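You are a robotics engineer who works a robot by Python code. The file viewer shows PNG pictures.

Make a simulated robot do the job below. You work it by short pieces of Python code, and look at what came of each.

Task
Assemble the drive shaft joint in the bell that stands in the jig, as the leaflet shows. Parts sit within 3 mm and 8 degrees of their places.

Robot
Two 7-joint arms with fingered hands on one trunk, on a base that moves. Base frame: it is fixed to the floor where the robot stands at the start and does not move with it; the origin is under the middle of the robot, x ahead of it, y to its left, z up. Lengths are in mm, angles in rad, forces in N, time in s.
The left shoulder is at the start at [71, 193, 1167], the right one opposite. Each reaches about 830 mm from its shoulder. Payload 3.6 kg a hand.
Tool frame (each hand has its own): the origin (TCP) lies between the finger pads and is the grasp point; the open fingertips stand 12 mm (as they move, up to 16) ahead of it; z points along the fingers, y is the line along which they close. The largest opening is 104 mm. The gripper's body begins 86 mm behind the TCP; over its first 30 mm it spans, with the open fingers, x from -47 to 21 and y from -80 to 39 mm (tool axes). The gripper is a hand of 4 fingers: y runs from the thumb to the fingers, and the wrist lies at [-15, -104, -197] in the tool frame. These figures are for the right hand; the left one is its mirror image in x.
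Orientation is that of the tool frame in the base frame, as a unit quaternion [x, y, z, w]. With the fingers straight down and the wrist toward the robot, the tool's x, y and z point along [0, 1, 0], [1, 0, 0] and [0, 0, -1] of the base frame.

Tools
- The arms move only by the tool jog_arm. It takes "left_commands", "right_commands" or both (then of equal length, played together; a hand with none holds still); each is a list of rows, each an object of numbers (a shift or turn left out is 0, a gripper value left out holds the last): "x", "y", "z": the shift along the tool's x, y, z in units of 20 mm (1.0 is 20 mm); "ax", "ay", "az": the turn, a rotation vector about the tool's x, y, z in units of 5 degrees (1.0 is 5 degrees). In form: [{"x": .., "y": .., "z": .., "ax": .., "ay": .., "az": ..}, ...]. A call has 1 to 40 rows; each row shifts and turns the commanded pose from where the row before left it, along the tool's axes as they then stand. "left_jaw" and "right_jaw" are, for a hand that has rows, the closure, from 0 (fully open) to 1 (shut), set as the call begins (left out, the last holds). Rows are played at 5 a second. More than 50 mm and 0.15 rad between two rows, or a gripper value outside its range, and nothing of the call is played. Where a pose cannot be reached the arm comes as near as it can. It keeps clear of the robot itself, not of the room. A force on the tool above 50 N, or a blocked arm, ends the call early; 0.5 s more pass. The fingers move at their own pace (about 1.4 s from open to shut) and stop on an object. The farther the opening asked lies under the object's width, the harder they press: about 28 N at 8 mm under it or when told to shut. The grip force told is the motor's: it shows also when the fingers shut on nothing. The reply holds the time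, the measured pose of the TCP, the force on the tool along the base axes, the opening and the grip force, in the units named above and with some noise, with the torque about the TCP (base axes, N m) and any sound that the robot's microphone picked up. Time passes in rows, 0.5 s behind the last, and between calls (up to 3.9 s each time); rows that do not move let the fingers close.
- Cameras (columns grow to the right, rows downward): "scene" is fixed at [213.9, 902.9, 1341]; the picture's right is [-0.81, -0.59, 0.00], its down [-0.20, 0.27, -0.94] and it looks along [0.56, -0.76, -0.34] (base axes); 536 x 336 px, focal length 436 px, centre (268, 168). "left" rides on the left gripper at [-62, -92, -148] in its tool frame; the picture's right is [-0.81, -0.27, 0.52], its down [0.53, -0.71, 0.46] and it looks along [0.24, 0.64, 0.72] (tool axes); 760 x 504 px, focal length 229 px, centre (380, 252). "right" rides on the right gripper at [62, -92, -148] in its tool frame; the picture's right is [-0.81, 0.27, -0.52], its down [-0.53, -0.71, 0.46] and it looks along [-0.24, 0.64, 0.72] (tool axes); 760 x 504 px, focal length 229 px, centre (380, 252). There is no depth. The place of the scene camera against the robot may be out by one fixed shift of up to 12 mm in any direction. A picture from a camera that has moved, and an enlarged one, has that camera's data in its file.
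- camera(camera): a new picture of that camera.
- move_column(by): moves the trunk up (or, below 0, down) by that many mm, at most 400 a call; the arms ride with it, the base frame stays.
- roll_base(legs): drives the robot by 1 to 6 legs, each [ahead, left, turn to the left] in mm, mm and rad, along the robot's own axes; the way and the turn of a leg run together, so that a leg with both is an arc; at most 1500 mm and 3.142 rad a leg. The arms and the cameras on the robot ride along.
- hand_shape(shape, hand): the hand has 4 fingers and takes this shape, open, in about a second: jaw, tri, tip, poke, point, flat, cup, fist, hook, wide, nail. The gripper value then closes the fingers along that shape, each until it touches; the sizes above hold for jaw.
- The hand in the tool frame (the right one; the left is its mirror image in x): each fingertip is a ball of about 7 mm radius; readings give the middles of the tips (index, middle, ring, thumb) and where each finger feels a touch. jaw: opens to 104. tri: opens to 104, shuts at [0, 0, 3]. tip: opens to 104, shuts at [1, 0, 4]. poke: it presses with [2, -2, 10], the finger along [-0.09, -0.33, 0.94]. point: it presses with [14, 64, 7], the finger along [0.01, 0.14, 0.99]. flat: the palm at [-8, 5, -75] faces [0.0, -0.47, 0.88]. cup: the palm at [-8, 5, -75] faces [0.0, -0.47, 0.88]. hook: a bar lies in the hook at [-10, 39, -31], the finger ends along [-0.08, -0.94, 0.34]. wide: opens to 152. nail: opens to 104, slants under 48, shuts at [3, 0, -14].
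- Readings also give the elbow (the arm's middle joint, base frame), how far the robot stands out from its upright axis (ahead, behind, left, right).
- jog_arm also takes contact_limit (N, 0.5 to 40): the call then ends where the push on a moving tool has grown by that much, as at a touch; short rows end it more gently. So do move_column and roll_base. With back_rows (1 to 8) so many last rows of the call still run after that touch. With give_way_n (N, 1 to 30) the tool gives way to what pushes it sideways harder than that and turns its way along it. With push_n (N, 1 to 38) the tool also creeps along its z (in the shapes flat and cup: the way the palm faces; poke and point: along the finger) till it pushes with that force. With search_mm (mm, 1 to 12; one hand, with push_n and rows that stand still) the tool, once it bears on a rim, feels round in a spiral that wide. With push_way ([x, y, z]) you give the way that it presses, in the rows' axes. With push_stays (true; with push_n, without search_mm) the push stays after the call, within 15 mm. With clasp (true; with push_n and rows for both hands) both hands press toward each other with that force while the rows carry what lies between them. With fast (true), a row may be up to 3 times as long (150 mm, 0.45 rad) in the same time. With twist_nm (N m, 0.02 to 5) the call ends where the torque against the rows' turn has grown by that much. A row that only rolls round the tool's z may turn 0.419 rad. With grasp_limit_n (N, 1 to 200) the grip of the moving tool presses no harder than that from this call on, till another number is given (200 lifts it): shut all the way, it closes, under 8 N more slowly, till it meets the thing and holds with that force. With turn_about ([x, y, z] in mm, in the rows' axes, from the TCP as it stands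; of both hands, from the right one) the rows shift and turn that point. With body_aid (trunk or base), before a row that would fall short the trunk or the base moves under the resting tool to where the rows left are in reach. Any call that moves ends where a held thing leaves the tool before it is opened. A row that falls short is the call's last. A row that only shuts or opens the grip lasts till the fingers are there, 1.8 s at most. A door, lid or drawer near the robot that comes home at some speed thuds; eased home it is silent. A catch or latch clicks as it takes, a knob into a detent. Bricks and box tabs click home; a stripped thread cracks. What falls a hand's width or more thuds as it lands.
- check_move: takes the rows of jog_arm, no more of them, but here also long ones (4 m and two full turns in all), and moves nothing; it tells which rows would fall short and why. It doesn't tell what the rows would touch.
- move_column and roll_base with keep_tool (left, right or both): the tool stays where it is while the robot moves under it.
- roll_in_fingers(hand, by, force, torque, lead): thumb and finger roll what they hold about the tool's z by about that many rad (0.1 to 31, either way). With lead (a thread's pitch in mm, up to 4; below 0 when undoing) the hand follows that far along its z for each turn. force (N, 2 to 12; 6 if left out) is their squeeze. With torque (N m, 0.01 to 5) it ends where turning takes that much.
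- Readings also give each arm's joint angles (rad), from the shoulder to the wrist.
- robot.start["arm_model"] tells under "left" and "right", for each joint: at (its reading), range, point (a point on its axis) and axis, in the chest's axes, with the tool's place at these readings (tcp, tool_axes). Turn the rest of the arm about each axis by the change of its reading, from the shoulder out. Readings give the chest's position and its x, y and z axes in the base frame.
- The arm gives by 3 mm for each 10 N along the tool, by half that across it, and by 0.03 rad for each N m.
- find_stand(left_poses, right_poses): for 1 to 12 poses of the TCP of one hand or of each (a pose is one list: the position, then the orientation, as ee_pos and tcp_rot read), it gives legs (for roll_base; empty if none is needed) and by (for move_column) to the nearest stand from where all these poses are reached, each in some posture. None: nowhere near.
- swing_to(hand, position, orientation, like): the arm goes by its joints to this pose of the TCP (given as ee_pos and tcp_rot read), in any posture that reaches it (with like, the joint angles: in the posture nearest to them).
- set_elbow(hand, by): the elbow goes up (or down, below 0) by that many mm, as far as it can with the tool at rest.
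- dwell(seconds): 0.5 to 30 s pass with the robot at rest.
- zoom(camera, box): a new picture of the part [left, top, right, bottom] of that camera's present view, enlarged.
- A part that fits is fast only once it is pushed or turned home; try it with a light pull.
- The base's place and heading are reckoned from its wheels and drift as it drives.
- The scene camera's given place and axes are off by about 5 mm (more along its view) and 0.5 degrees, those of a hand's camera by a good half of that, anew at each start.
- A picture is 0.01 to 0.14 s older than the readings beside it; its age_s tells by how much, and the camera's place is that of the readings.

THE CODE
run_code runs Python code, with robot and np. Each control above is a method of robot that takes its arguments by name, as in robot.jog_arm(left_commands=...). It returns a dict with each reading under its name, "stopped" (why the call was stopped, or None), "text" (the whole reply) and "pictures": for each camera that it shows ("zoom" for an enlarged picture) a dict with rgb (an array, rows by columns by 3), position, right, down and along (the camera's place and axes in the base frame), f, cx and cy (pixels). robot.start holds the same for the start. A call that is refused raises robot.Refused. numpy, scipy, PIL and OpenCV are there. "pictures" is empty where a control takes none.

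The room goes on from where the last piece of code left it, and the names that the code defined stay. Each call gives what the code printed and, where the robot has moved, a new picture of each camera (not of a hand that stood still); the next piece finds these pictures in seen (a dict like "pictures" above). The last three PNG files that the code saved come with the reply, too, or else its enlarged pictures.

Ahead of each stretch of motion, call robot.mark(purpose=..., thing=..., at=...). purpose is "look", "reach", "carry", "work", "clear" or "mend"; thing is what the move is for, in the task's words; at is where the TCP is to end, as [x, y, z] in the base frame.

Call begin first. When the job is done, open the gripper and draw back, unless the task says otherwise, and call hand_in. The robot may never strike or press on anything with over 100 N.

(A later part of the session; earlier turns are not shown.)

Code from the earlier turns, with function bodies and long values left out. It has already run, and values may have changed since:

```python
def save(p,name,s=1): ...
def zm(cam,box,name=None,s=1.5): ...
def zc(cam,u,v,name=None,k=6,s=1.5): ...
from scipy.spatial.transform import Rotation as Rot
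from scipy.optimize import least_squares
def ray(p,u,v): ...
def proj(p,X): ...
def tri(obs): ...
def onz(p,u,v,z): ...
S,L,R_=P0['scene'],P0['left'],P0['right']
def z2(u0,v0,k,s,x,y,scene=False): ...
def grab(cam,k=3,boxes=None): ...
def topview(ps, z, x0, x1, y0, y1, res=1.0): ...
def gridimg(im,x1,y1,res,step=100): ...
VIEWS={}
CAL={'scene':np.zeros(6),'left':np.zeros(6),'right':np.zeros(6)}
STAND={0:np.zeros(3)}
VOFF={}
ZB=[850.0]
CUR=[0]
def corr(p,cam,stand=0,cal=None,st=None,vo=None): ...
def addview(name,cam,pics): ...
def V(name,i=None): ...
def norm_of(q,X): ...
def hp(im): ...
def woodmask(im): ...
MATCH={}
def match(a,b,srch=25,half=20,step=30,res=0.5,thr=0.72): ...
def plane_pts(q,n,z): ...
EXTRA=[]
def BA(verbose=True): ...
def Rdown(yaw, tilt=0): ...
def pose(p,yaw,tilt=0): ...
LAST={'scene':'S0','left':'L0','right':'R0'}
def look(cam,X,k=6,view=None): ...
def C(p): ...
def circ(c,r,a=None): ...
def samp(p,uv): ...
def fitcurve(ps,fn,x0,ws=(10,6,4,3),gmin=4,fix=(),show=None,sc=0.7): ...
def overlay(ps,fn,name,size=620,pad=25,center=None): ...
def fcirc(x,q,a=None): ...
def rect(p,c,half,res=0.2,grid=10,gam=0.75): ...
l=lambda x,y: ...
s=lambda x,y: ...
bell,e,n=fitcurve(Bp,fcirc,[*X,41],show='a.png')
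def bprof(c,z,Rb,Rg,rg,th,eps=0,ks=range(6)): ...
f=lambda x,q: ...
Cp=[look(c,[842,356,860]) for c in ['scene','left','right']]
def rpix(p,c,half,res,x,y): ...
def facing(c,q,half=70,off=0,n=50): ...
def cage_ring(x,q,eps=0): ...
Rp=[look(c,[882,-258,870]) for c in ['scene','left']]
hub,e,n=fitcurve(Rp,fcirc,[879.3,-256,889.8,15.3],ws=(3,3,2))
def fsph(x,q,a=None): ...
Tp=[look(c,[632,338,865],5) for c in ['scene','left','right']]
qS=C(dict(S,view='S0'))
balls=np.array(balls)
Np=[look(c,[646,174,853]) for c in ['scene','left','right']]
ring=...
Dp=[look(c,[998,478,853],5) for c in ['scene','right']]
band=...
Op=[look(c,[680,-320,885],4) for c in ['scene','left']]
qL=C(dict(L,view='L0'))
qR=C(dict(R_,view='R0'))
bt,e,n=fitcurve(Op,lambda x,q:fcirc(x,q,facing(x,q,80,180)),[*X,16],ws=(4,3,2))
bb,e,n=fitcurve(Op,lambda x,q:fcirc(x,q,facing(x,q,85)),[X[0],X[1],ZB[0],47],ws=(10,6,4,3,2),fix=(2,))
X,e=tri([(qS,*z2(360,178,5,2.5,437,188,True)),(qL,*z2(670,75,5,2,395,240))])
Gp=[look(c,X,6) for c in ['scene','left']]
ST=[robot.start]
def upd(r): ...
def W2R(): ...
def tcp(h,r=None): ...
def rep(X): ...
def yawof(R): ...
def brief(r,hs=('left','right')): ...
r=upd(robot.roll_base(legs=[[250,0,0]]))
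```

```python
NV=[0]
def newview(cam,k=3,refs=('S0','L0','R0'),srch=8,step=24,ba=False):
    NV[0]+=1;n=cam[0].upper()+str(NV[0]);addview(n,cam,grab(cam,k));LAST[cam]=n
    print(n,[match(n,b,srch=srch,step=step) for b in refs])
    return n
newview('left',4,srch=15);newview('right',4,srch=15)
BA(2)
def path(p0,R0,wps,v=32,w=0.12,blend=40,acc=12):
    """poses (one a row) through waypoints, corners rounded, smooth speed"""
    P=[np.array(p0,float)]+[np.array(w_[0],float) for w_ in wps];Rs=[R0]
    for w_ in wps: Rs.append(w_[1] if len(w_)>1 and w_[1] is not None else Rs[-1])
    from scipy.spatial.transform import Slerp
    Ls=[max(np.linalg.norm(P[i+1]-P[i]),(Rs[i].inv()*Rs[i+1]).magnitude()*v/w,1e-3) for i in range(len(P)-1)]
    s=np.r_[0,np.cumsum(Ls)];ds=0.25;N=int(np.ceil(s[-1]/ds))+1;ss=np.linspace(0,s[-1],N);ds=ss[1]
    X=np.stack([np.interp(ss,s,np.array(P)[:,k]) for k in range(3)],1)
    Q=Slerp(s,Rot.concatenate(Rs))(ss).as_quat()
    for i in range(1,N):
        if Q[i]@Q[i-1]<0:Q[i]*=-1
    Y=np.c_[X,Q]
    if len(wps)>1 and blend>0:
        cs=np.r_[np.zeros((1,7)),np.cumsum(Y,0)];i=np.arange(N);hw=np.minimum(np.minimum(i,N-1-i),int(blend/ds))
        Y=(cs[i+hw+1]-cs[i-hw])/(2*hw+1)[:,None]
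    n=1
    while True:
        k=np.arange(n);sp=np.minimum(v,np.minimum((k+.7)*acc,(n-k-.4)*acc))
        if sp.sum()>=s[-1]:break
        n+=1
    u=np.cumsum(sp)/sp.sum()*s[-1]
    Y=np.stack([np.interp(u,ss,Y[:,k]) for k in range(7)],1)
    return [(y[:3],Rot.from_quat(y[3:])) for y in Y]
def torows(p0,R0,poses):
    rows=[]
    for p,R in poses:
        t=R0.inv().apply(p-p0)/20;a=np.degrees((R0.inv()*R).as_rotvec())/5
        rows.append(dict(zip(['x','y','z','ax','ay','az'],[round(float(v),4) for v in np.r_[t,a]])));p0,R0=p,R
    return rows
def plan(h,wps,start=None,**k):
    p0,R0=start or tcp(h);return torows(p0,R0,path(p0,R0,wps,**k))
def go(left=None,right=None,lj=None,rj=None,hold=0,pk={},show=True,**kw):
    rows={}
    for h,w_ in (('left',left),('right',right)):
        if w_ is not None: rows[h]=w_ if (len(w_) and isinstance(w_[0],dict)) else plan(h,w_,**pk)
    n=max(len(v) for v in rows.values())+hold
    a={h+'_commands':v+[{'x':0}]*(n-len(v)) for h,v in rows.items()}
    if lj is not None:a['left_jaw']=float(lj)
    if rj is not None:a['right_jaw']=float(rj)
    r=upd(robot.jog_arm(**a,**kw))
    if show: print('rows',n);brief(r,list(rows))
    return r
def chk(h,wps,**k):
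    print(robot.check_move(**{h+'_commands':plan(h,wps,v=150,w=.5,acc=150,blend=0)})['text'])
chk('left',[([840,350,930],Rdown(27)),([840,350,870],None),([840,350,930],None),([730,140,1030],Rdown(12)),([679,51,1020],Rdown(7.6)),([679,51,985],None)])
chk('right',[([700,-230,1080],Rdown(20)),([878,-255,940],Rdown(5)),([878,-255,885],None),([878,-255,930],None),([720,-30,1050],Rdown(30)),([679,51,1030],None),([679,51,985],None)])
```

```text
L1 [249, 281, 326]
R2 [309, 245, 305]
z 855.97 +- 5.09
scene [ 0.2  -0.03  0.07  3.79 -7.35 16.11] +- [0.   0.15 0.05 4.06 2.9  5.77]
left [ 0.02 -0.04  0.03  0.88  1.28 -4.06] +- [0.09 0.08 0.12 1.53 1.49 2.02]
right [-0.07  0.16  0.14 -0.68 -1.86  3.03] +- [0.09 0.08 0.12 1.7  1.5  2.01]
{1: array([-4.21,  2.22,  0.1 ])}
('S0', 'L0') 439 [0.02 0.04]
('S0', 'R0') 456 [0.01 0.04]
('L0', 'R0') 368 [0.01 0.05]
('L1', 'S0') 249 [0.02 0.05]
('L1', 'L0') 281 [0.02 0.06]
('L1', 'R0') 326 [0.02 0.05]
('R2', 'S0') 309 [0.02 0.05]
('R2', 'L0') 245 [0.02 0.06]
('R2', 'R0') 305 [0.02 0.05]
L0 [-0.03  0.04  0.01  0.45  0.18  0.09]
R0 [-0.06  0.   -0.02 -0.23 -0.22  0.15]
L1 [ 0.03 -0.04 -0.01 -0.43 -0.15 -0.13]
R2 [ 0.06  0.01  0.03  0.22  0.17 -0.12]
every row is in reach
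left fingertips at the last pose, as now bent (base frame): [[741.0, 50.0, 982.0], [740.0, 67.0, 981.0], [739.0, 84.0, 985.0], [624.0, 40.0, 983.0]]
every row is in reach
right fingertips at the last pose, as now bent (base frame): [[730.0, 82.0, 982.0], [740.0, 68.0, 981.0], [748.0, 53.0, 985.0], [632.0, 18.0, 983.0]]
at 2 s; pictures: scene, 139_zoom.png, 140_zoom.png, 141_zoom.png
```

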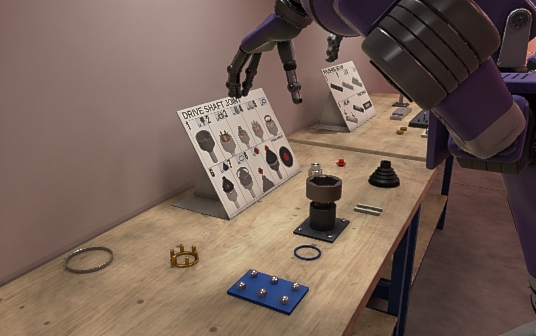

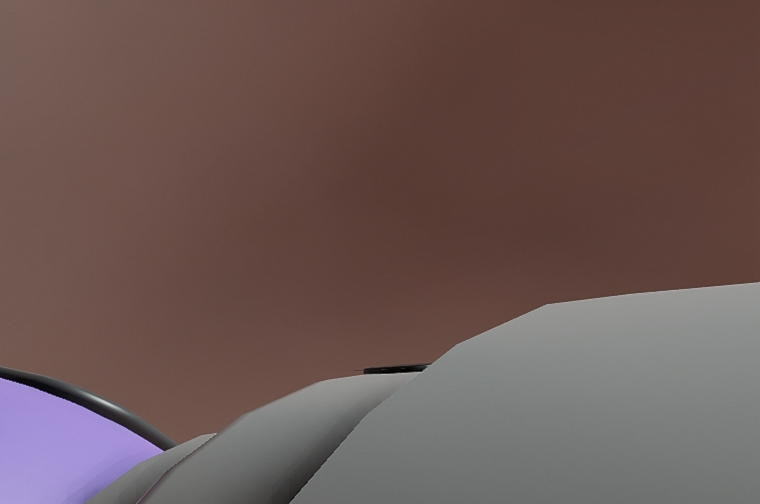

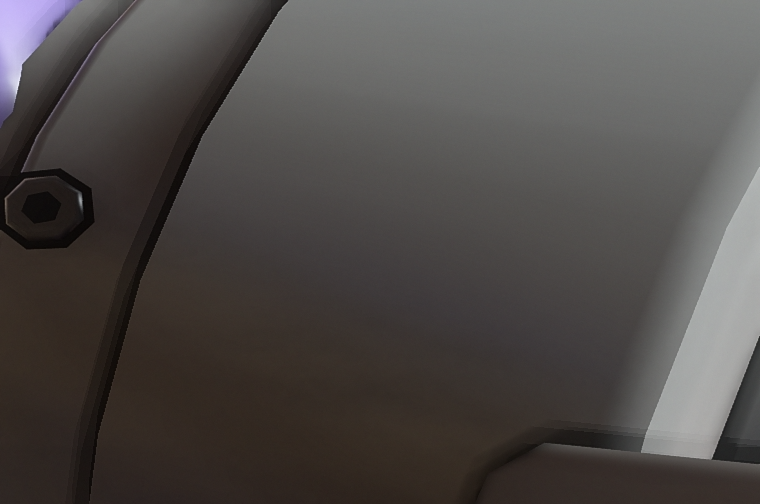

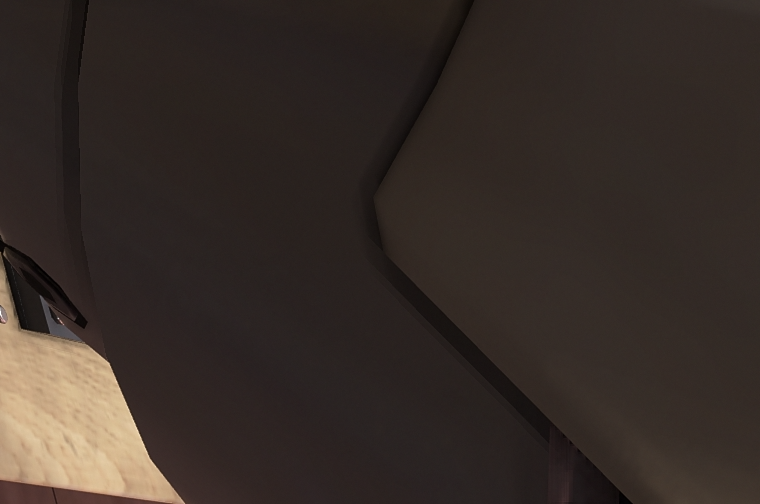

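```python
import inspect
def BA(verbose=True):
    names=list(VIEWS);sts=[s for s in STAND if s!=0];cams=['scene','left','right']
    hn=[n for n in names if VIEWS[n]['cam']!='scene']
    x0=np.r_[ZB[0],np.concatenate([CAL[c] for c in cams]),np.concatenate([STAND[s] for s in sts]+[[]]),np.concatenate([VOFF[n] for n in hn])]
    def un(x):
        cal={c:x[1+6*i:7+6*i] for i,c in enumerate(cams)};st={0:np.zeros(3)};st.update({s:x[19+3*i:22+3*i] for i,s in enumerate(sts)})
        o=19+3*len(sts);vo={n:np.zeros(6) for n in names};vo.update({n:x[o+6*i:o+6*i+6] for i,n in enumerate(hn)});return x[0],cal,st,vo
    def res(x,det=False):
        z,cal,st,vo=un(x)
        Q={n:corr(VIEWS[n]['pics'][0],VIEWS[n]['cam'],cal=cal[VIEWS[n]['cam']],st=st[VIEWS[n]['stand']],vo=vo[n]) for n in names}
        sc=491/(Q['S0']['position'][2]-z)
        r=[];D={}
        for (a,b),m in MATCH.items():
            if len(m)==0: continue
            e=(plane_pts(Q[a],m[:,:2],z)-plane_pts(Q[b],m[:,2:],z))[:,:2]*sc;D[(a,b)]=np.median(np.abs(e),0)
            e=(e/np.array([0.15,0.3])).ravel();r.append(np.sign(e)*np.sqrt(np.log1p(e*e)))
        if det: return D
        r.append(cal['scene']/np.array([.4,.4,.4,8,8,10]))
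        for c in cams[1:]: r.append(cal[c]/np.array([.25,.25,.25,2,2,3]))
        for s in sts: r.append(st[s]/np.array([10,10,1]))
        for n in hn: r.append(vo[n]/np.array([.06,.06,.06,.3,.3,.3]))
        for f in EXTRA: r.append(np.ravel(f(z,cal,st,Q)))
        return np.concatenate(r)
    sol=least_squares(res,x0,x_scale='jac',max_nfev=40)
    z,cal,st,vo=un(sol.x);ZB[0]=z;CAL.update(cal);STAND.update(st);VOFF.update(vo)
    sd=np.sqrt(np.diag(np.linalg.pinv(sol.jac.T@sol.jac)))
    if verbose:
        print('z',round(z,2),'+-',round(sd[0],2),'scale',round((V('S0',0)['position'][2]-z)/H0,4))
        for i,c in enumerate(cams):print(c,CAL[c],'+-',sd[1+6*i:7+6*i])
        print({s:STAND[s] for s in sts})
        if verbose>1:
            print({k:(len(MATCH[k]),round(float(v.max()),2)) for k,v in res(sol.x,True).items() if k[0] in hn[-2:]})
            for n in hn: print(n,VOFF[n])
# the frame in which the parts were first measured
Qm=corr(VIEWS['S0']['pics'][0],'scene',cal=np.array([0.2,-0.08,0.06,0.16,-4.63,8.96]));H0=Qm['position'][2]-850.34
def now(X):
    q=V('S0',0);s=(q['position'][2]-ZB[0])/H0
    dy=np.arctan2(q['right'][1],q['right'][0])-np.arctan2(Qm['right'][1],Qm['right'][0])
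    return q['position']+s*Rot.from_euler('z',dy).apply(np.array(X[:3],float)-Qm['position'])
BA(2)
print(now(bell),now([840.2,350.3,850.3]))
jaw=lambda g:float(np.clip(1-g/104,0,1))
robot.mark(purpose='reach',thing='cage',at=rep(now([840.2,350.3,868])))
r=upd(robot.hand_shape(shape='tip',hand='left'));brief(r,['left'])
cg=now([840.2,350.3,850.3])
r=go(left=[(cg+[-10,-5,150],Rdown(27)),(cg+[0,0,75],None)],right=[([700,-230,1080],Rdown(20))],lj=jaw(72))
```

```text
z 847.66 +- 5.12 scale 1.0045
scene [ 0.2   0.03  0.1  -2.79 -3.4   6.91] +- [0.   0.15 0.05 4.09 2.91 5.8 ]
left [ 0.05 -0.02  0.07 -0.03  1.94 -3.3 ] +- [0.09 0.08 0.12 1.53 1.49 2.02]
right [-0.1   0.19  0.18  0.87 -1.    3.44] +- [0.09 0.08 0.12 1.7  1.5  2.01]
{1: array([-0.33,  2.  ,  0.09])}
{('L1', 'S0'): (249, 0.05), ('L1', 'L0'): (281, 0.05), ('L1', 'R0'): (326, 0.05), ('R2', 'S0'): (309, 0.05), ('R2', 'L0'): (245, 0.06), ('R2', 'R0'): (305, 0.05)}
L0 [-0.02  0.04  0.01  0.45  0.18  0.09]
R0 [-0.07  0.01 -0.02 -0.22 -0.21  0.15]
L1 [ 0.03 -0.04 -0.01 -0.45 -0.14 -0.12]
R2 [ 0.06  0.01  0.03  0.24  0.19 -0.12]
[680.45  49.61 973.02] [842.9  350.26 847.62]
left t 3.1 [ 673.33  281.66 1209.6 ] yaw 0.01 z-axis [0. 0.] F [0.0, 1.1, -0.4] gap 97.8 grip 0.2
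   tips [[0.1, 57.5, 1.9], [9.3, -3.1, -45.9], [24.8, -6.9, -51.8], [0.2, -59.8, 1.6]] q [0.44, 2.011, 0.67, 2.063, 1.831, -1.349, 0.744] elbow [355.1, 461.4, 1317.0]
rows 14
left t 6.7 [843.42 351.33 921.6 ] yaw 26.91 z-axis [ 0.1 -0.2] F [-0.1, 0.4, 1.0] gap 76.1 grip 0.0
   tips [[-0.3, 42.8, 4.1], [9.0, -3.7, -47.3], [24.9, -7.5, -55.5], [-0.6, -44.5, 2.8]] q [-0.473, 2.304, 0.499, 1.695, 1.148, -0.761, 1.536] elbow [516.2, 411.5, 1271.4]
right t 6.7 [ 701.14 -230.69 1078.  ] yaw 20.20 z-axis [0. 0.] F [-0.5, -0.8, 0.0] gap 103.6 grip 0.1
   tips [[5.9, 58.0, 3.8], [-11.3, 59.5, 3.7], [-27.8, 58.9, 0.4], [0.6, -58.7, 2.1]] q [2.119, 1.314, -1.229, 2.225, -1.667, 1.333, -2.553] elbow [423.3, -488.9, 1183.0]
   | left joints allow a turn about the tool's z of: [0.524, -1.396]
   | right joints allow a turn about the tool's z of: [5.76, -0.349]
at 7 s; pictures: scene, right, left
```

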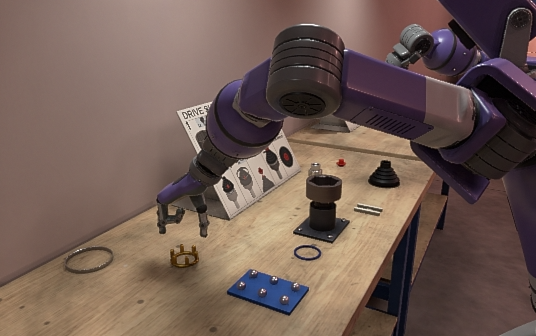

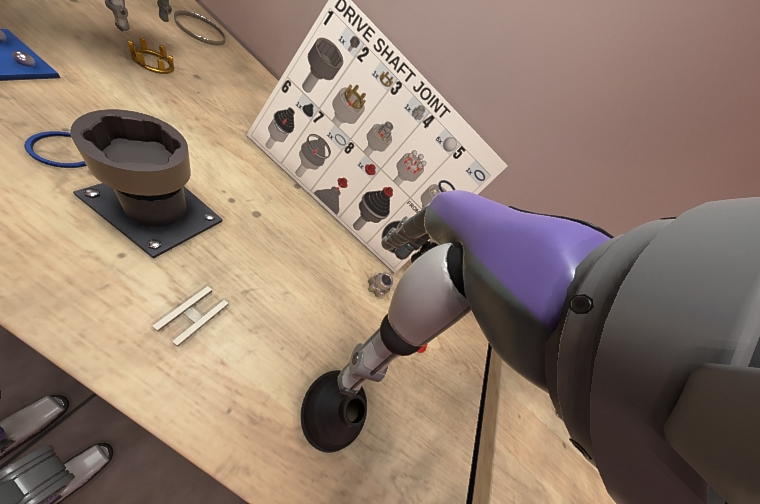

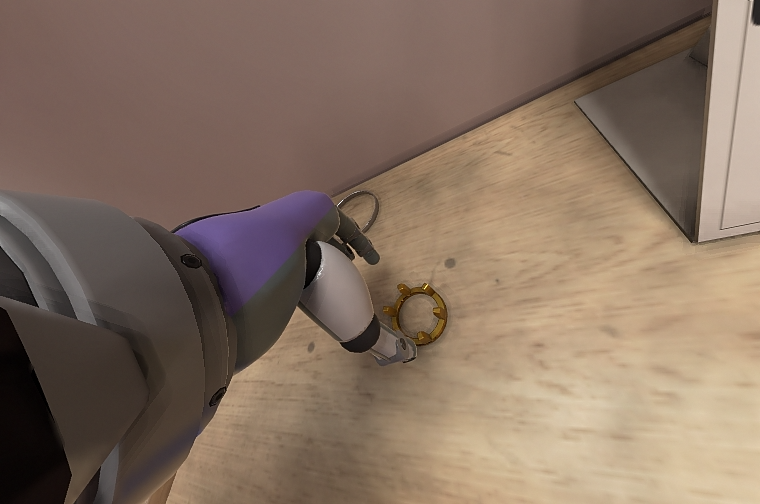

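```python
newview('left',3,refs=('S0','L1','R2'));newview('right',3,refs=('S0','L1','R2'))
BA(2)
bellN=now(bell);cg=now([840.2,350.3,850.3]);print(bellN,cg)
def tipsW(h,r=None):
    r=r or ST[0];p,R=tcp(h,r);return p+R.apply(np.array(r[h+'_fingertips']))
tw=tipsW('left');print(tw)
ps=[look(c,cg+[0,0,45],k) for c,k in (('scene',4),('left',4),('right',5))]
def cagewire(c,th,R=None):
    out=[circ([0,0,0],29.4),circ([0,0,5],23.3)];pp=[]
    for k in range(6):
        a=np.radians(th+60*k);e=np.array([np.cos(a),np.sin(a),0]);t=np.array([-e[1],e[0],0]);z=np.array([0,0,1.])
        for rr in (23.8,29.2):
            for s in (-1,1):
                pp+= [e*rr+t*s*4.25+z*h for h in np.linspace(5,19,8)]+[e*rr+t*s*w_+z*h for w_,h in ((3.2,21.5),(2.1,24))]
    out.append(np.array(pp))
    return [(o if R is None else R.apply(o))+c for o in out]
overlay(ps,lambda q:[np.concatenate([fsph([*tw[i],7],q)[0] for i in (0,3)])]+cagewire(cg,27),'a.png',640)
```

```text
L3 [112, 121, 99]
R4 [205, 182, 260]
z 849.87 +- 1.7 scale 0.9989
scene [ 0.2  -0.01  0.08 -3.29 -4.05 10.35] +- [0.   0.08 0.03 1.16 1.58 1.06]
left [ 0.03 -0.08  0.03 -1.45  1.29 -0.93] +- [0.05 0.05 0.06 1.02 0.93 1.37]
right [-0.1   0.17  0.16 -0.85 -3.64  4.89] +- [0.05 0.05 0.06 1.09 0.97 1.44]
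{1: array([-1.83,  2.03,  0.11])}
{('L3', 'S0'): (112, 0.04), ('L3', 'L1'): (121, 0.05), ('L3', 'R2'): (99, 0.05), ('R4', 'S0'): (205, 0.05), ('R4', 'L1'): (182, 0.05), ('R4', 'R2'): (260, 0.05)}
L0 [-0.02  0.08  0.03  0.48  0.2   0.  ]
R0 [-0.05  0.01 -0.03 -0.26 -0.24  0.25]
L1 [ 0.04  0.01  0.02 -0.43 -0.27 -0.13]
R2 [0.07 0.02 0.03 0.28 0.11 0.06]
L3 [-0.01 -0.1  -0.04 -0.08  0.1   0.12]
R4 [-0.03 -0.02  0.01 -0.04  0.05 -0.26]
[680.89  52.16 974.54] [842.22 351.24 849.83]
[[880.11 370.75 917.52]
 [834.32 358.18 968.86]
 [823.71 370.66 976.99]
 [802.41 330.95 918.79]]
at 7 s; pictures: a.png
```

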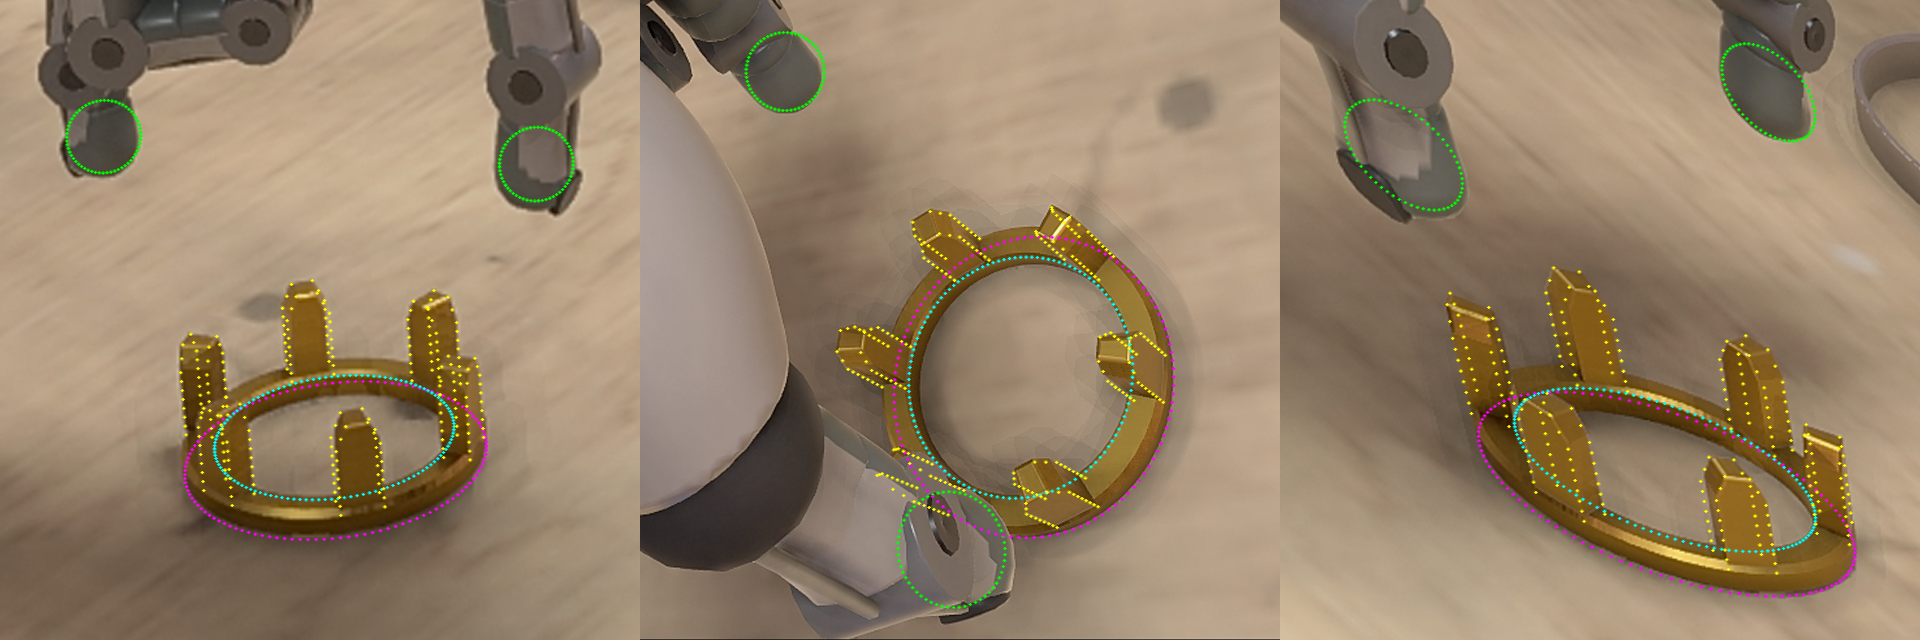

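```python
def tipmid(h,r=None):
    t=np.array((r or ST[0])[h+'_fingertips']);return (t[0]+t[3])/2
Rg=Rdown(27);off=np.array([-0.4,-0.6,4.2])
tgt=cg+[0,0,17.3]-Rg.apply(off);print(tgt)
robot.mark(purpose='reach',thing='cage',at=rep(tgt))
r=go(left=[(tgt,Rg)],pk=dict(v=14,acc=6),hold=1)
print(tipsW('left')[[0,3]],tipsW('left')[[0,3]].mean(0)-cg)
```

```text
[842.58 351.87 871.33]
rows 7
left t 8.2 [843.11 351.05 871.8 ] yaw 26.77 z-axis [-0.3  0.2] F [0.6, -0.4, 1.1] gap 76.1 grip 0.1
   tips [[-0.3, 42.8, 4.1], [9.0, -3.7, -47.3], [24.9, -7.5, -55.5], [-0.6, -44.5, 2.8]] q [-0.613, 2.33, 0.511, 1.648, 1.025, -0.712, 1.655] elbow [536.6, 406.5, 1245.3]
   | left joints allow a turn about the tool's z of: [0.524, -1.396]
[[881.43 370.07 867.56]
 [803.63 330.48 869.14]] [ 0.31 -0.96 18.52]
at 8 s; pictures: scene, left
```

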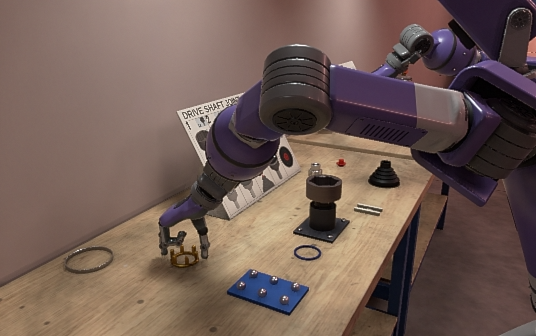

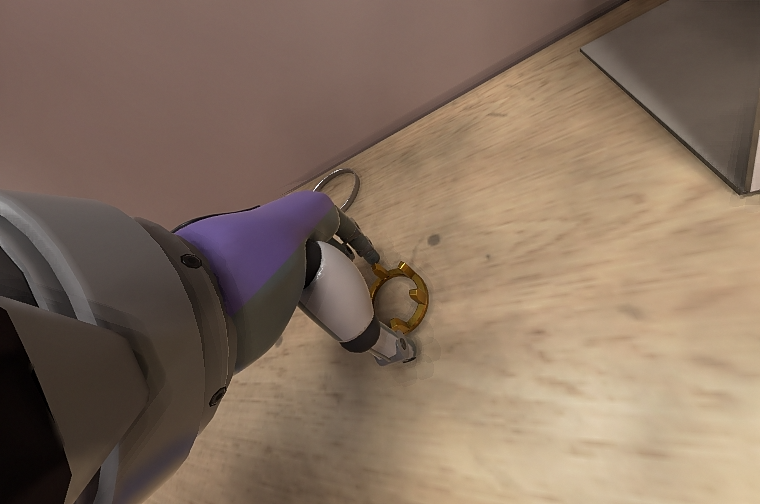

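```python
def locate(cam,k=3,refs=('S0','L1','R2'),keep=False,boxes=None):
    n=newview(cam,k,refs,srch=5,step=20)
    Q={b:V(b,0) for b in refs};p=VIEWS[n]['pics'][0]
    def res(x):
        q=corr(p,cam,CUR[0],vo=x);r=[x/np.array([.15,.15,.15,.6,.6,.6])]
        for b in refs:
            m=MATCH[(n,b)]
            if len(m):
                e=((plane_pts(q,m[:,:2],ZB[0])-plane_pts(Q[b],m[:,2:],ZB[0]))[:,:2]/np.array([.15,.3])).ravel();r.append(np.sign(e)*np.sqrt(np.log1p(e*e)))
        return np.concatenate(r)
    VOFF[n]=least_squares(res,np.zeros(6)).x
    for b in refs:
        if len(MATCH[(n,b)])>40: MATCH[(n,b)]=MATCH[(n,b)][np.linspace(0,len(MATCH[(n,b)])-1,40).astype(int)]
    VIEWS[n]['pics']=VIEWS[n]['pics'][:1]
    VIEWS[n]['st']=dict(ST[0])
    p1,R1=vtcp(cam);p0,R0=tcp(cam);print(' seen TCP',p1,'yaw %.2f'%yawof(R1),'tilt',R1.as_matrix()[:2,2]*57.3,'minus read',p1-p0)
    return n
def vtcp(h,n=None):
    n=n or LAST[h];p=VIEWS[n]['pics'][0];a=corr(p,h,VIEWS[n]['stand']);b=V(n,0)
    A=np.stack([a['right'],a['down'],a['along']],1);B=np.stack([b['right'],b['down'],b['along']],1);D=B@A.T
    p0,R0=tcp(h,VIEWS[n].get('st'));return b['position']+D@(p0-a['position']),Rot.from_matrix(D)*R0
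def vtips(h):
    p,R=vtcp(h);return p+R.apply(np.array(ST[0][h+'_fingertips']))
locate('left')
tw=vtips('left');print(Rg.inv().apply(tw[[0,3]]-cg))
ps=[look(c,cg+[0,0,15],k) for c,k in (('scene',5),('left',4),('right',6))]
overlay(ps,lambda q:[np.concatenate([fsph([*tw[i],7],q)[0] for i in (0,3)])]+cagewire(cg,27),'a.png',640)
```

```text
L5 [127, 119, 123]
 seen TCP [841.44 351.35 871.99] yaw 26.66 tilt [-0.26  0.17] minus read [-1.66  0.3   0.19]
[[ -0.08  42.14 -17.94]
 [  0.14 -45.15 -19.47]]
at 8 s; pictures: a.png
```

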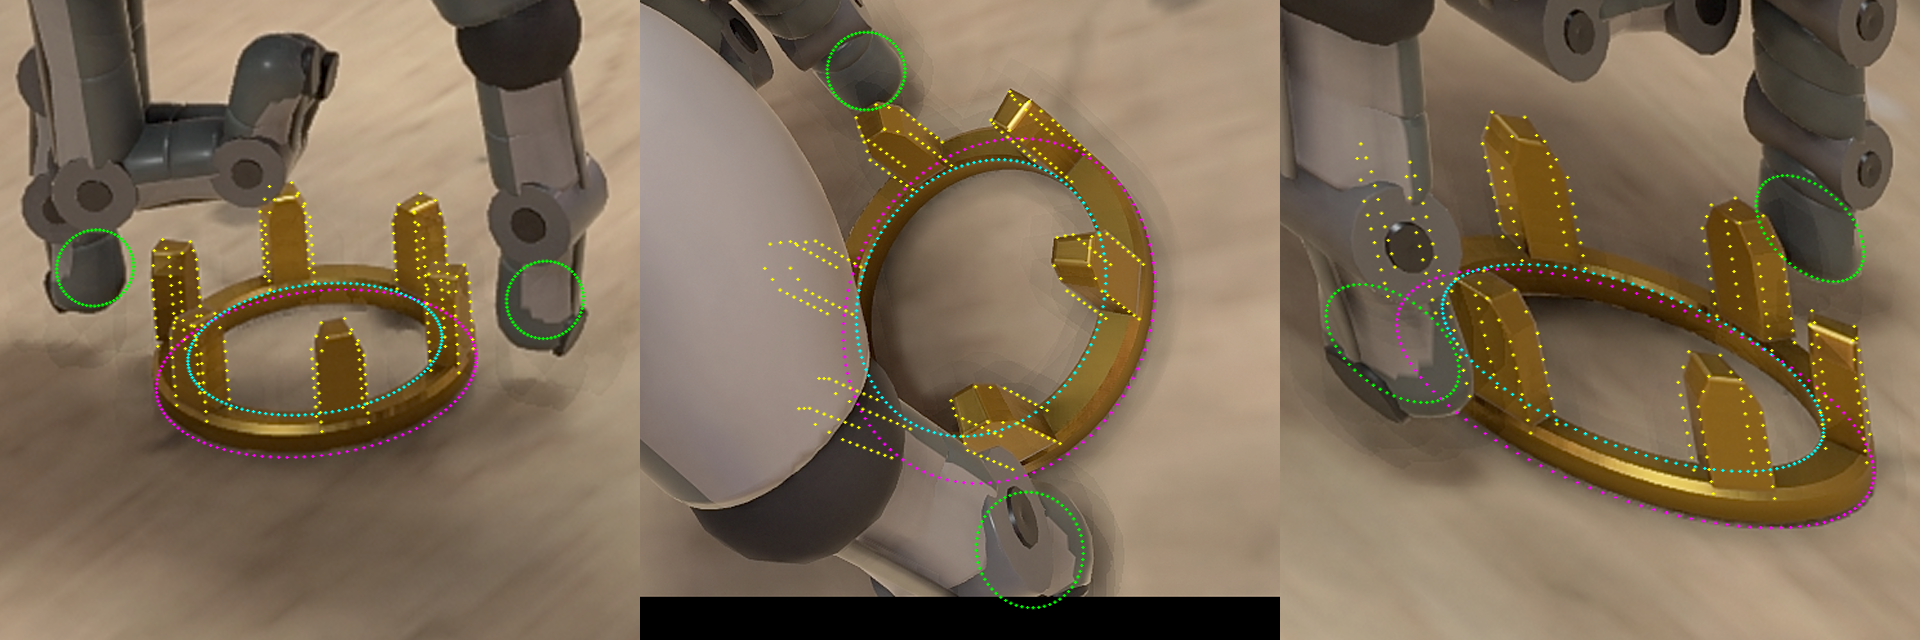

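```python
r=go(left=[{'x':0}],lj=1,grasp_limit_n=10)
```

```text
rows 1
left t 10.1 [842.81 351.25 871.5 ] yaw 27.02 z-axis [-0.4  0.2] F [-0.4, -0.2, 0.5] gap 53.4 grip 10.1
   tips [[0.5, 32.7, 4.7], [9.1, -4.0, -52.6], [25.1, -7.7, -59.8], [0.0, -36.0, 2.0]] q [-0.614, 2.33, 0.511, 1.648, 1.025, -0.712, 1.655] elbow [536.6, 406.5, 1245.3]
   | left_mean force: [-0.18, -0.31, -0.19]
   | left_touch: [[0.3, 28.9, 3.6], -, -, [0.3, -30.0, 3.7]]
   | right_mean force: [0.1, 0.05, 0.04]
   | left joints allow a turn about the tool's z of: [0.524, -1.396]
at 10 s; pictures: scene, left
```

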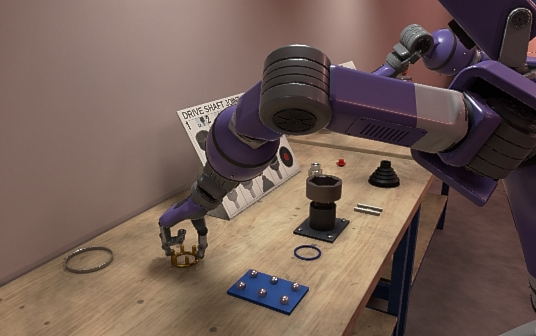

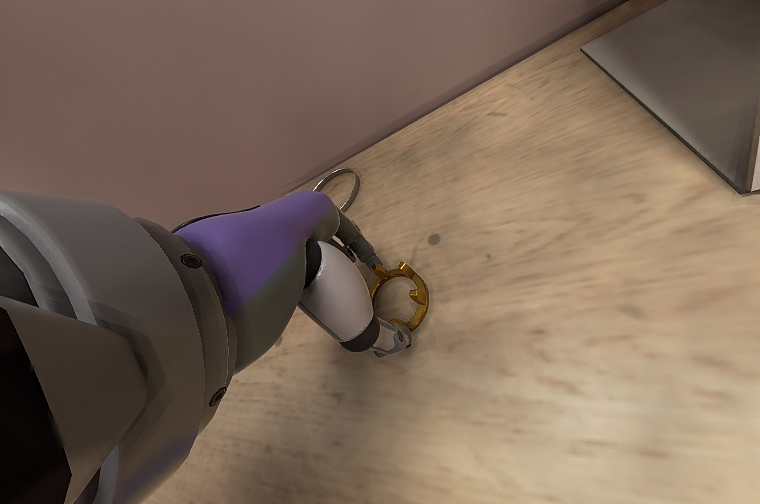

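```python
TH=37.6+np.degrees(np.arctan2(V('S0',0)['right'][1],V('S0',0)['right'][0])-np.arctan2(Qm['right'][1],Qm['right'][0]));print(TH)
p,R=tcp('left');Rp_=Rdown(TH-30)
robot.mark(purpose='carry',thing='cage',at=rep(bellN+[0,0,12]))
r=go(left=[(p+[0,0,70],R),(bellN+[55,105,62],Rdown(13)),(bellN+[0,0,62],Rp_),(bellN+[0,0.5,32],Rp_)],pk=dict(v=28,acc=8,blend=35),hold=1)
```

```text
37.52455534337971
rows 21
left t 14.8 [ 679.68   53.04 1006.9 ] yaw 7.65 z-axis [0.3 0.2] F [1.1, -0.7, -0.9] gap 52.6 grip 10.2
   tips [[0.5, 32.7, 4.7], [9.1, -2.4, -57.8], [25.2, -3.7, -65.7], [0.0, -36.0, 2.0]] q [-0.771, 2.562, 1.442, 2.334, 1.155, -1.628, 1.887] elbow [589.2, 336.5, 1238.8]
   | left_touch: [[1.1, 29.1, 4.0], -, -, [-0.4, -29.8, 3.3]]
   | left joints allow a turn about the tool's z of: [2.443, 0.0]
at 15 s; pictures: scene, left
```

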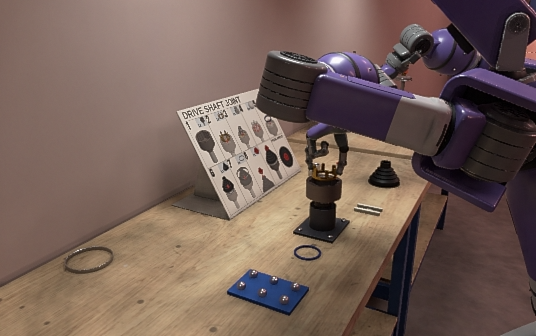

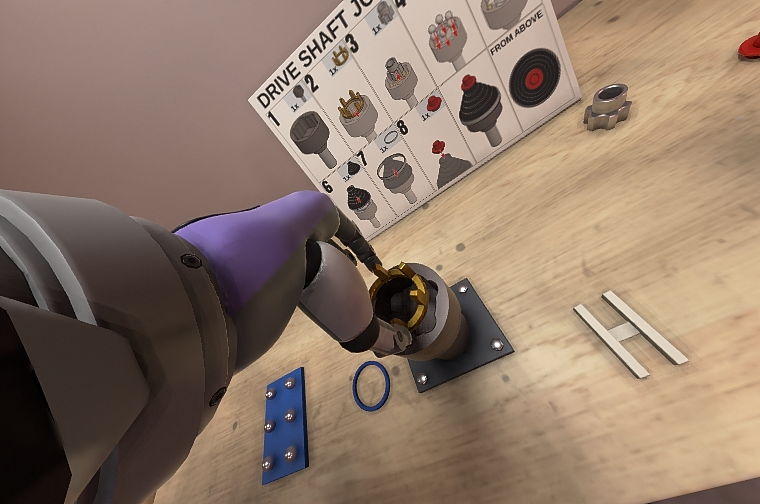

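```python
locate('left');locate('right',refs=('S0','R4','R2'))
ps=[look(c,bellN+[0,0,12],k) for c,k in (('scene',6),('left',4.5),('right',4))]
def cage_edges(x,q,eps=0,par=(29.4,23.3,5,23.8,29.2,4.25)):
    Ro,Ri,h,r1,r2,hw=par
    c=np.array(x[:3]);R=Rot.from_rotvec(np.radians([x[4],x[5],0]));cam=R.inv().apply(q['position']-c);ql={'position':cam};o=[0,0]
    P=[circ([0,0,.5],Ro-.2,facing(o,ql,75)+eps),circ([0,0,h-.3],Ro-.2,facing(o,ql,75,180)+eps),circ([0,0,.3],Ri,facing(o,ql,55,180)+eps),circ([0,0,h-.3],Ri+.1,facing(o,ql,55)+eps)]
    for k in range(6):
        a=np.radians(x[3]+60*k);e=np.array([np.cos(a),np.sin(a),0]);t=np.array([-e[1],e[0],0]);z=np.array([0,0,1.])
        cs=[e*rr+t*s*w_ for rr,w_ in ((r1,hw-.3),(r2,hw)) for s in (-1,1)]
        d=e*26.5-cam;n=np.array([-d[1],d[0],0]);sc=[cc@n for cc in cs]
        for i in (np.argmin(sc),np.argmax(sc)): P.append(cs[i]+z*(np.linspace(8,18,8)+eps*20)[:,None])
        rr=[r1,r2][int((d@e)>0)]
        P.append(e*rr+z*24+t*(np.linspace(-1.2,1.2,4)+eps*20)[:,None])
    return R.apply(np.concatenate(P))+c
fc=lambda x,q:(cage_edges(x,q),cage_edges(x,q,.01))
p,R=vtcp('left');c0=p+R.apply([0.3,-0.4,21.5])
x,e,n=fitcurve(ps,fc,[*c0,yawof(R),0,0],ws=(10,7,5,3),gmin=8,show='a.png');print('cage',x,e,n,'guess',c0)
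b,e,n=fitcurve(ps,fcirc,[*bellN,41.87],ws=(4,3,2),show='b.png');print('bell',b,e,n)
x0,e,n=fitcurve(Cp,fc,[*cg,27,0,0],ws=(5,3,3),gmin=8,show='c.png');print('on bench',x0,e,n)
```

```text
L6 [138, 231, 164]
 seen TCP [ 680.15   53.31 1006.64] yaw 7.63 tilt [0.42 0.21] minus read [ 0.47  0.27 -0.26]
R7 [229, 359, 302]
 seen TCP [ 699.25 -230.52 1078.2 ] yaw 20.21 tilt [-0.03 -0.  ] minus read [-0.27  0.01  0.  ]
cage [680.23  52.58 985.48   7.78   1.25   0.03] 0.72 716 guess [679.87  53.63 985.14]
bell [680.97  52.09 974.59  41.87] 0.22 277
on bench [842.44 351.25 850.03  27.04   0.04   0.09] 0.51 837
at 15 s; pictures: a.png, b.png, c.png
```

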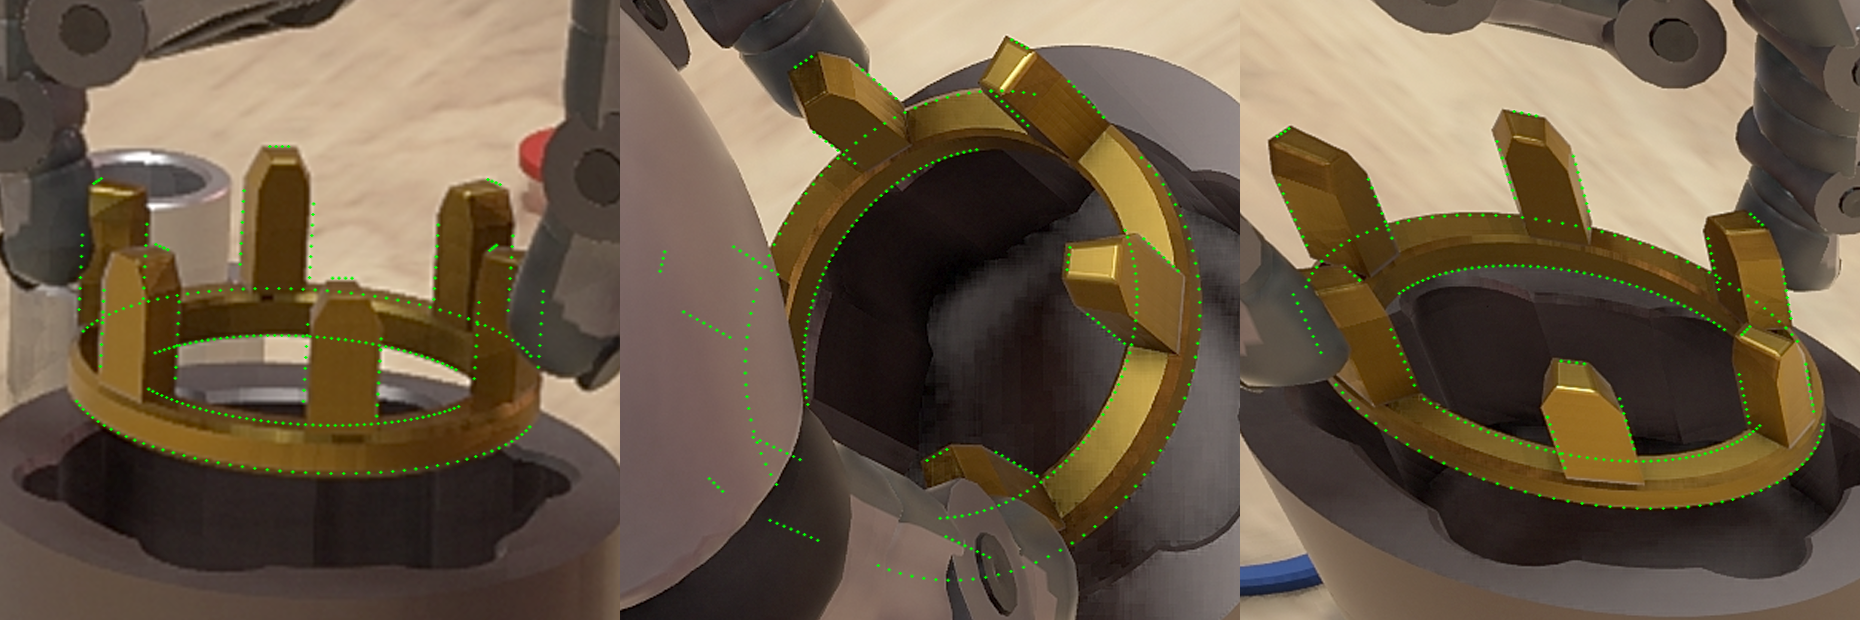

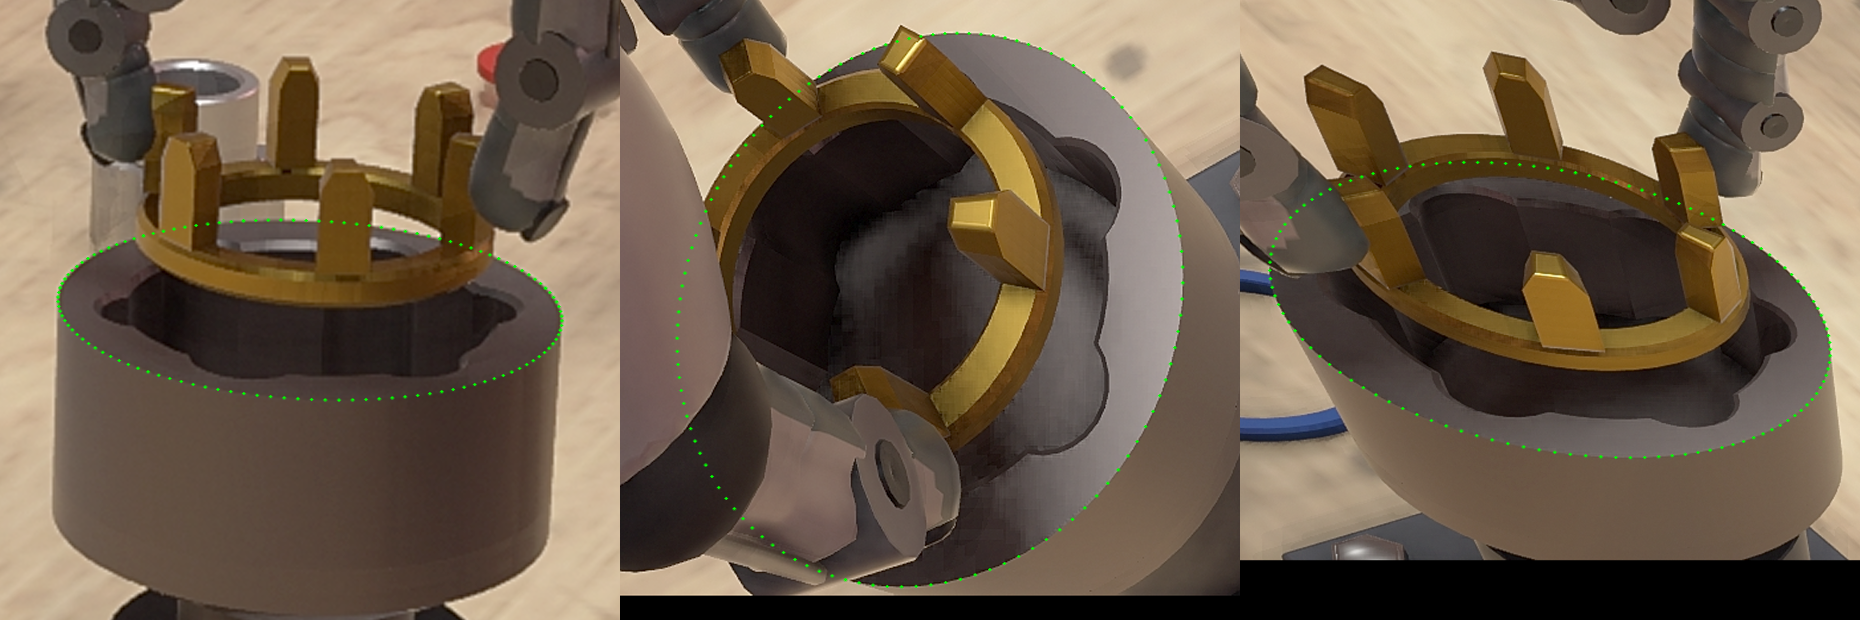

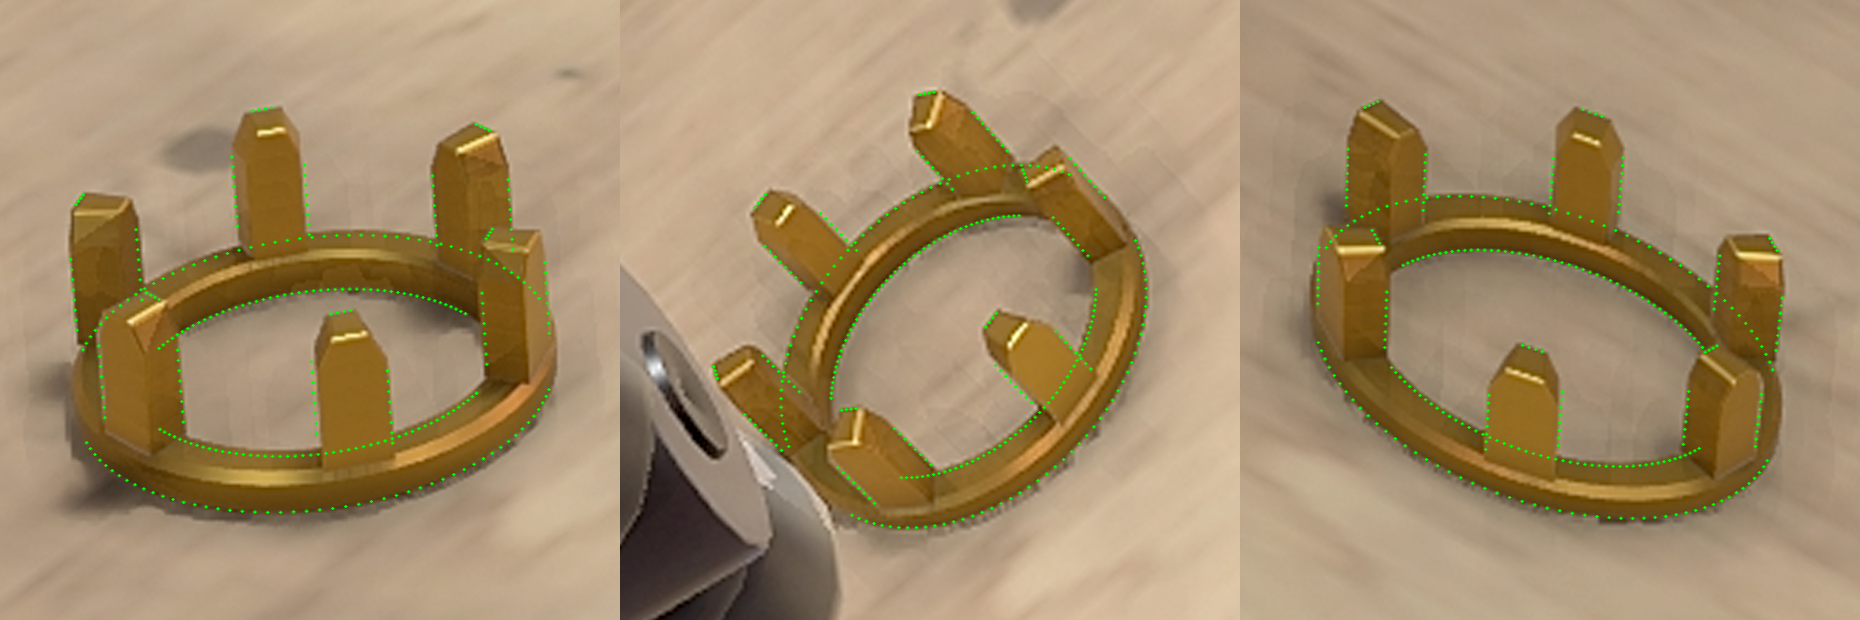

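```python
bellN=b[:3].copy()
def rel(h,ds,dyaw=0,**k):
    p,R=tcp(h);R1=Rot.from_euler('z',dyaw,degrees=True)*R
    return plan(h,[(p+np.array(d,float),R1) for d in ds],**k)
robot.mark(purpose='carry',thing='cage',at=rep(bellN+[0,0,12.5]))
r=go(left=rel('left',[[0.7,-0.3,-5],[0.7,-0.3,-19.5]],-0.2,v=4,acc=3,blend=2),contact_limit=4)
```

```text
rows 6
left t 16.3 [681.18  51.24 987.4 ] yaw 7.17 z-axis [0.4 0.1] F [0.1, 0.3, 0.8] gap 52.6 grip 10.6
   tips [[0.5, 32.7, 4.7], [9.1, -2.4, -57.8], [25.2, -3.7, -65.7], [0.0, -36.0, 2.0]] q [-0.808, 2.564, 1.421, 2.34, 1.1, -1.621, 1.895] elbow [594.1, 336.1, 1222.7]
   | left_touch: [[0.0, 28.4, 3.4], -, -, [0.4, -31.8, 3.4]]
   | left joints allow a turn about the tool's z of: [2.443, 0.0]
at 16 s; pictures: scene, left
```

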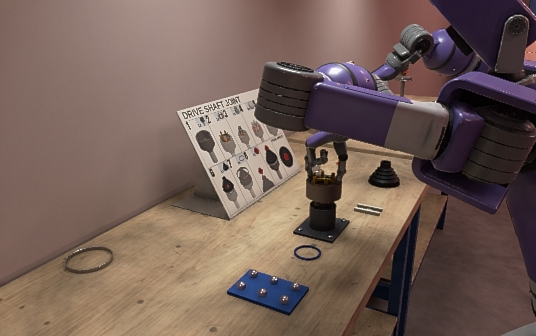

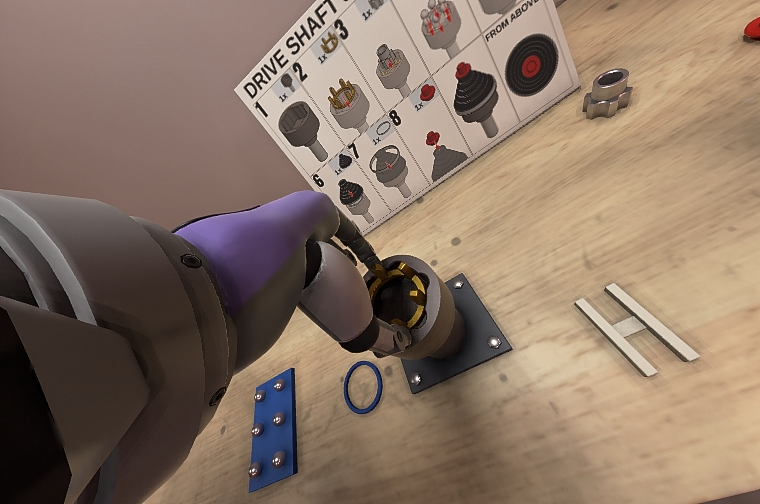

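```python
locate('left')
ps=[look(c,bellN+[0,0,2],k) for c,k in (('scene',6),('left',4.5),('right',4))]
p,R=vtcp('left');c0=p+R.apply([-0.5,-0.3,21.2])
x,e,n=fitcurve(ps,fc,[*c0,yawof(R),1,0],ws=(6,5,3),gmin=8,show='a.png');print('cage',x,e,n,'guess',c0)
```

```text
L8 [112, 206, 150]
 seen TCP [681.42  51.52 987.26] yaw 7.16 tilt [0.37 0.1 ] minus read [ 0.24  0.28 -0.14]
cage [681.11  52.22 965.93   7.26   0.86   0.33] 0.85 636 guess [681.32  51.02 966.06]
at 16 s; pictures: a.png
```

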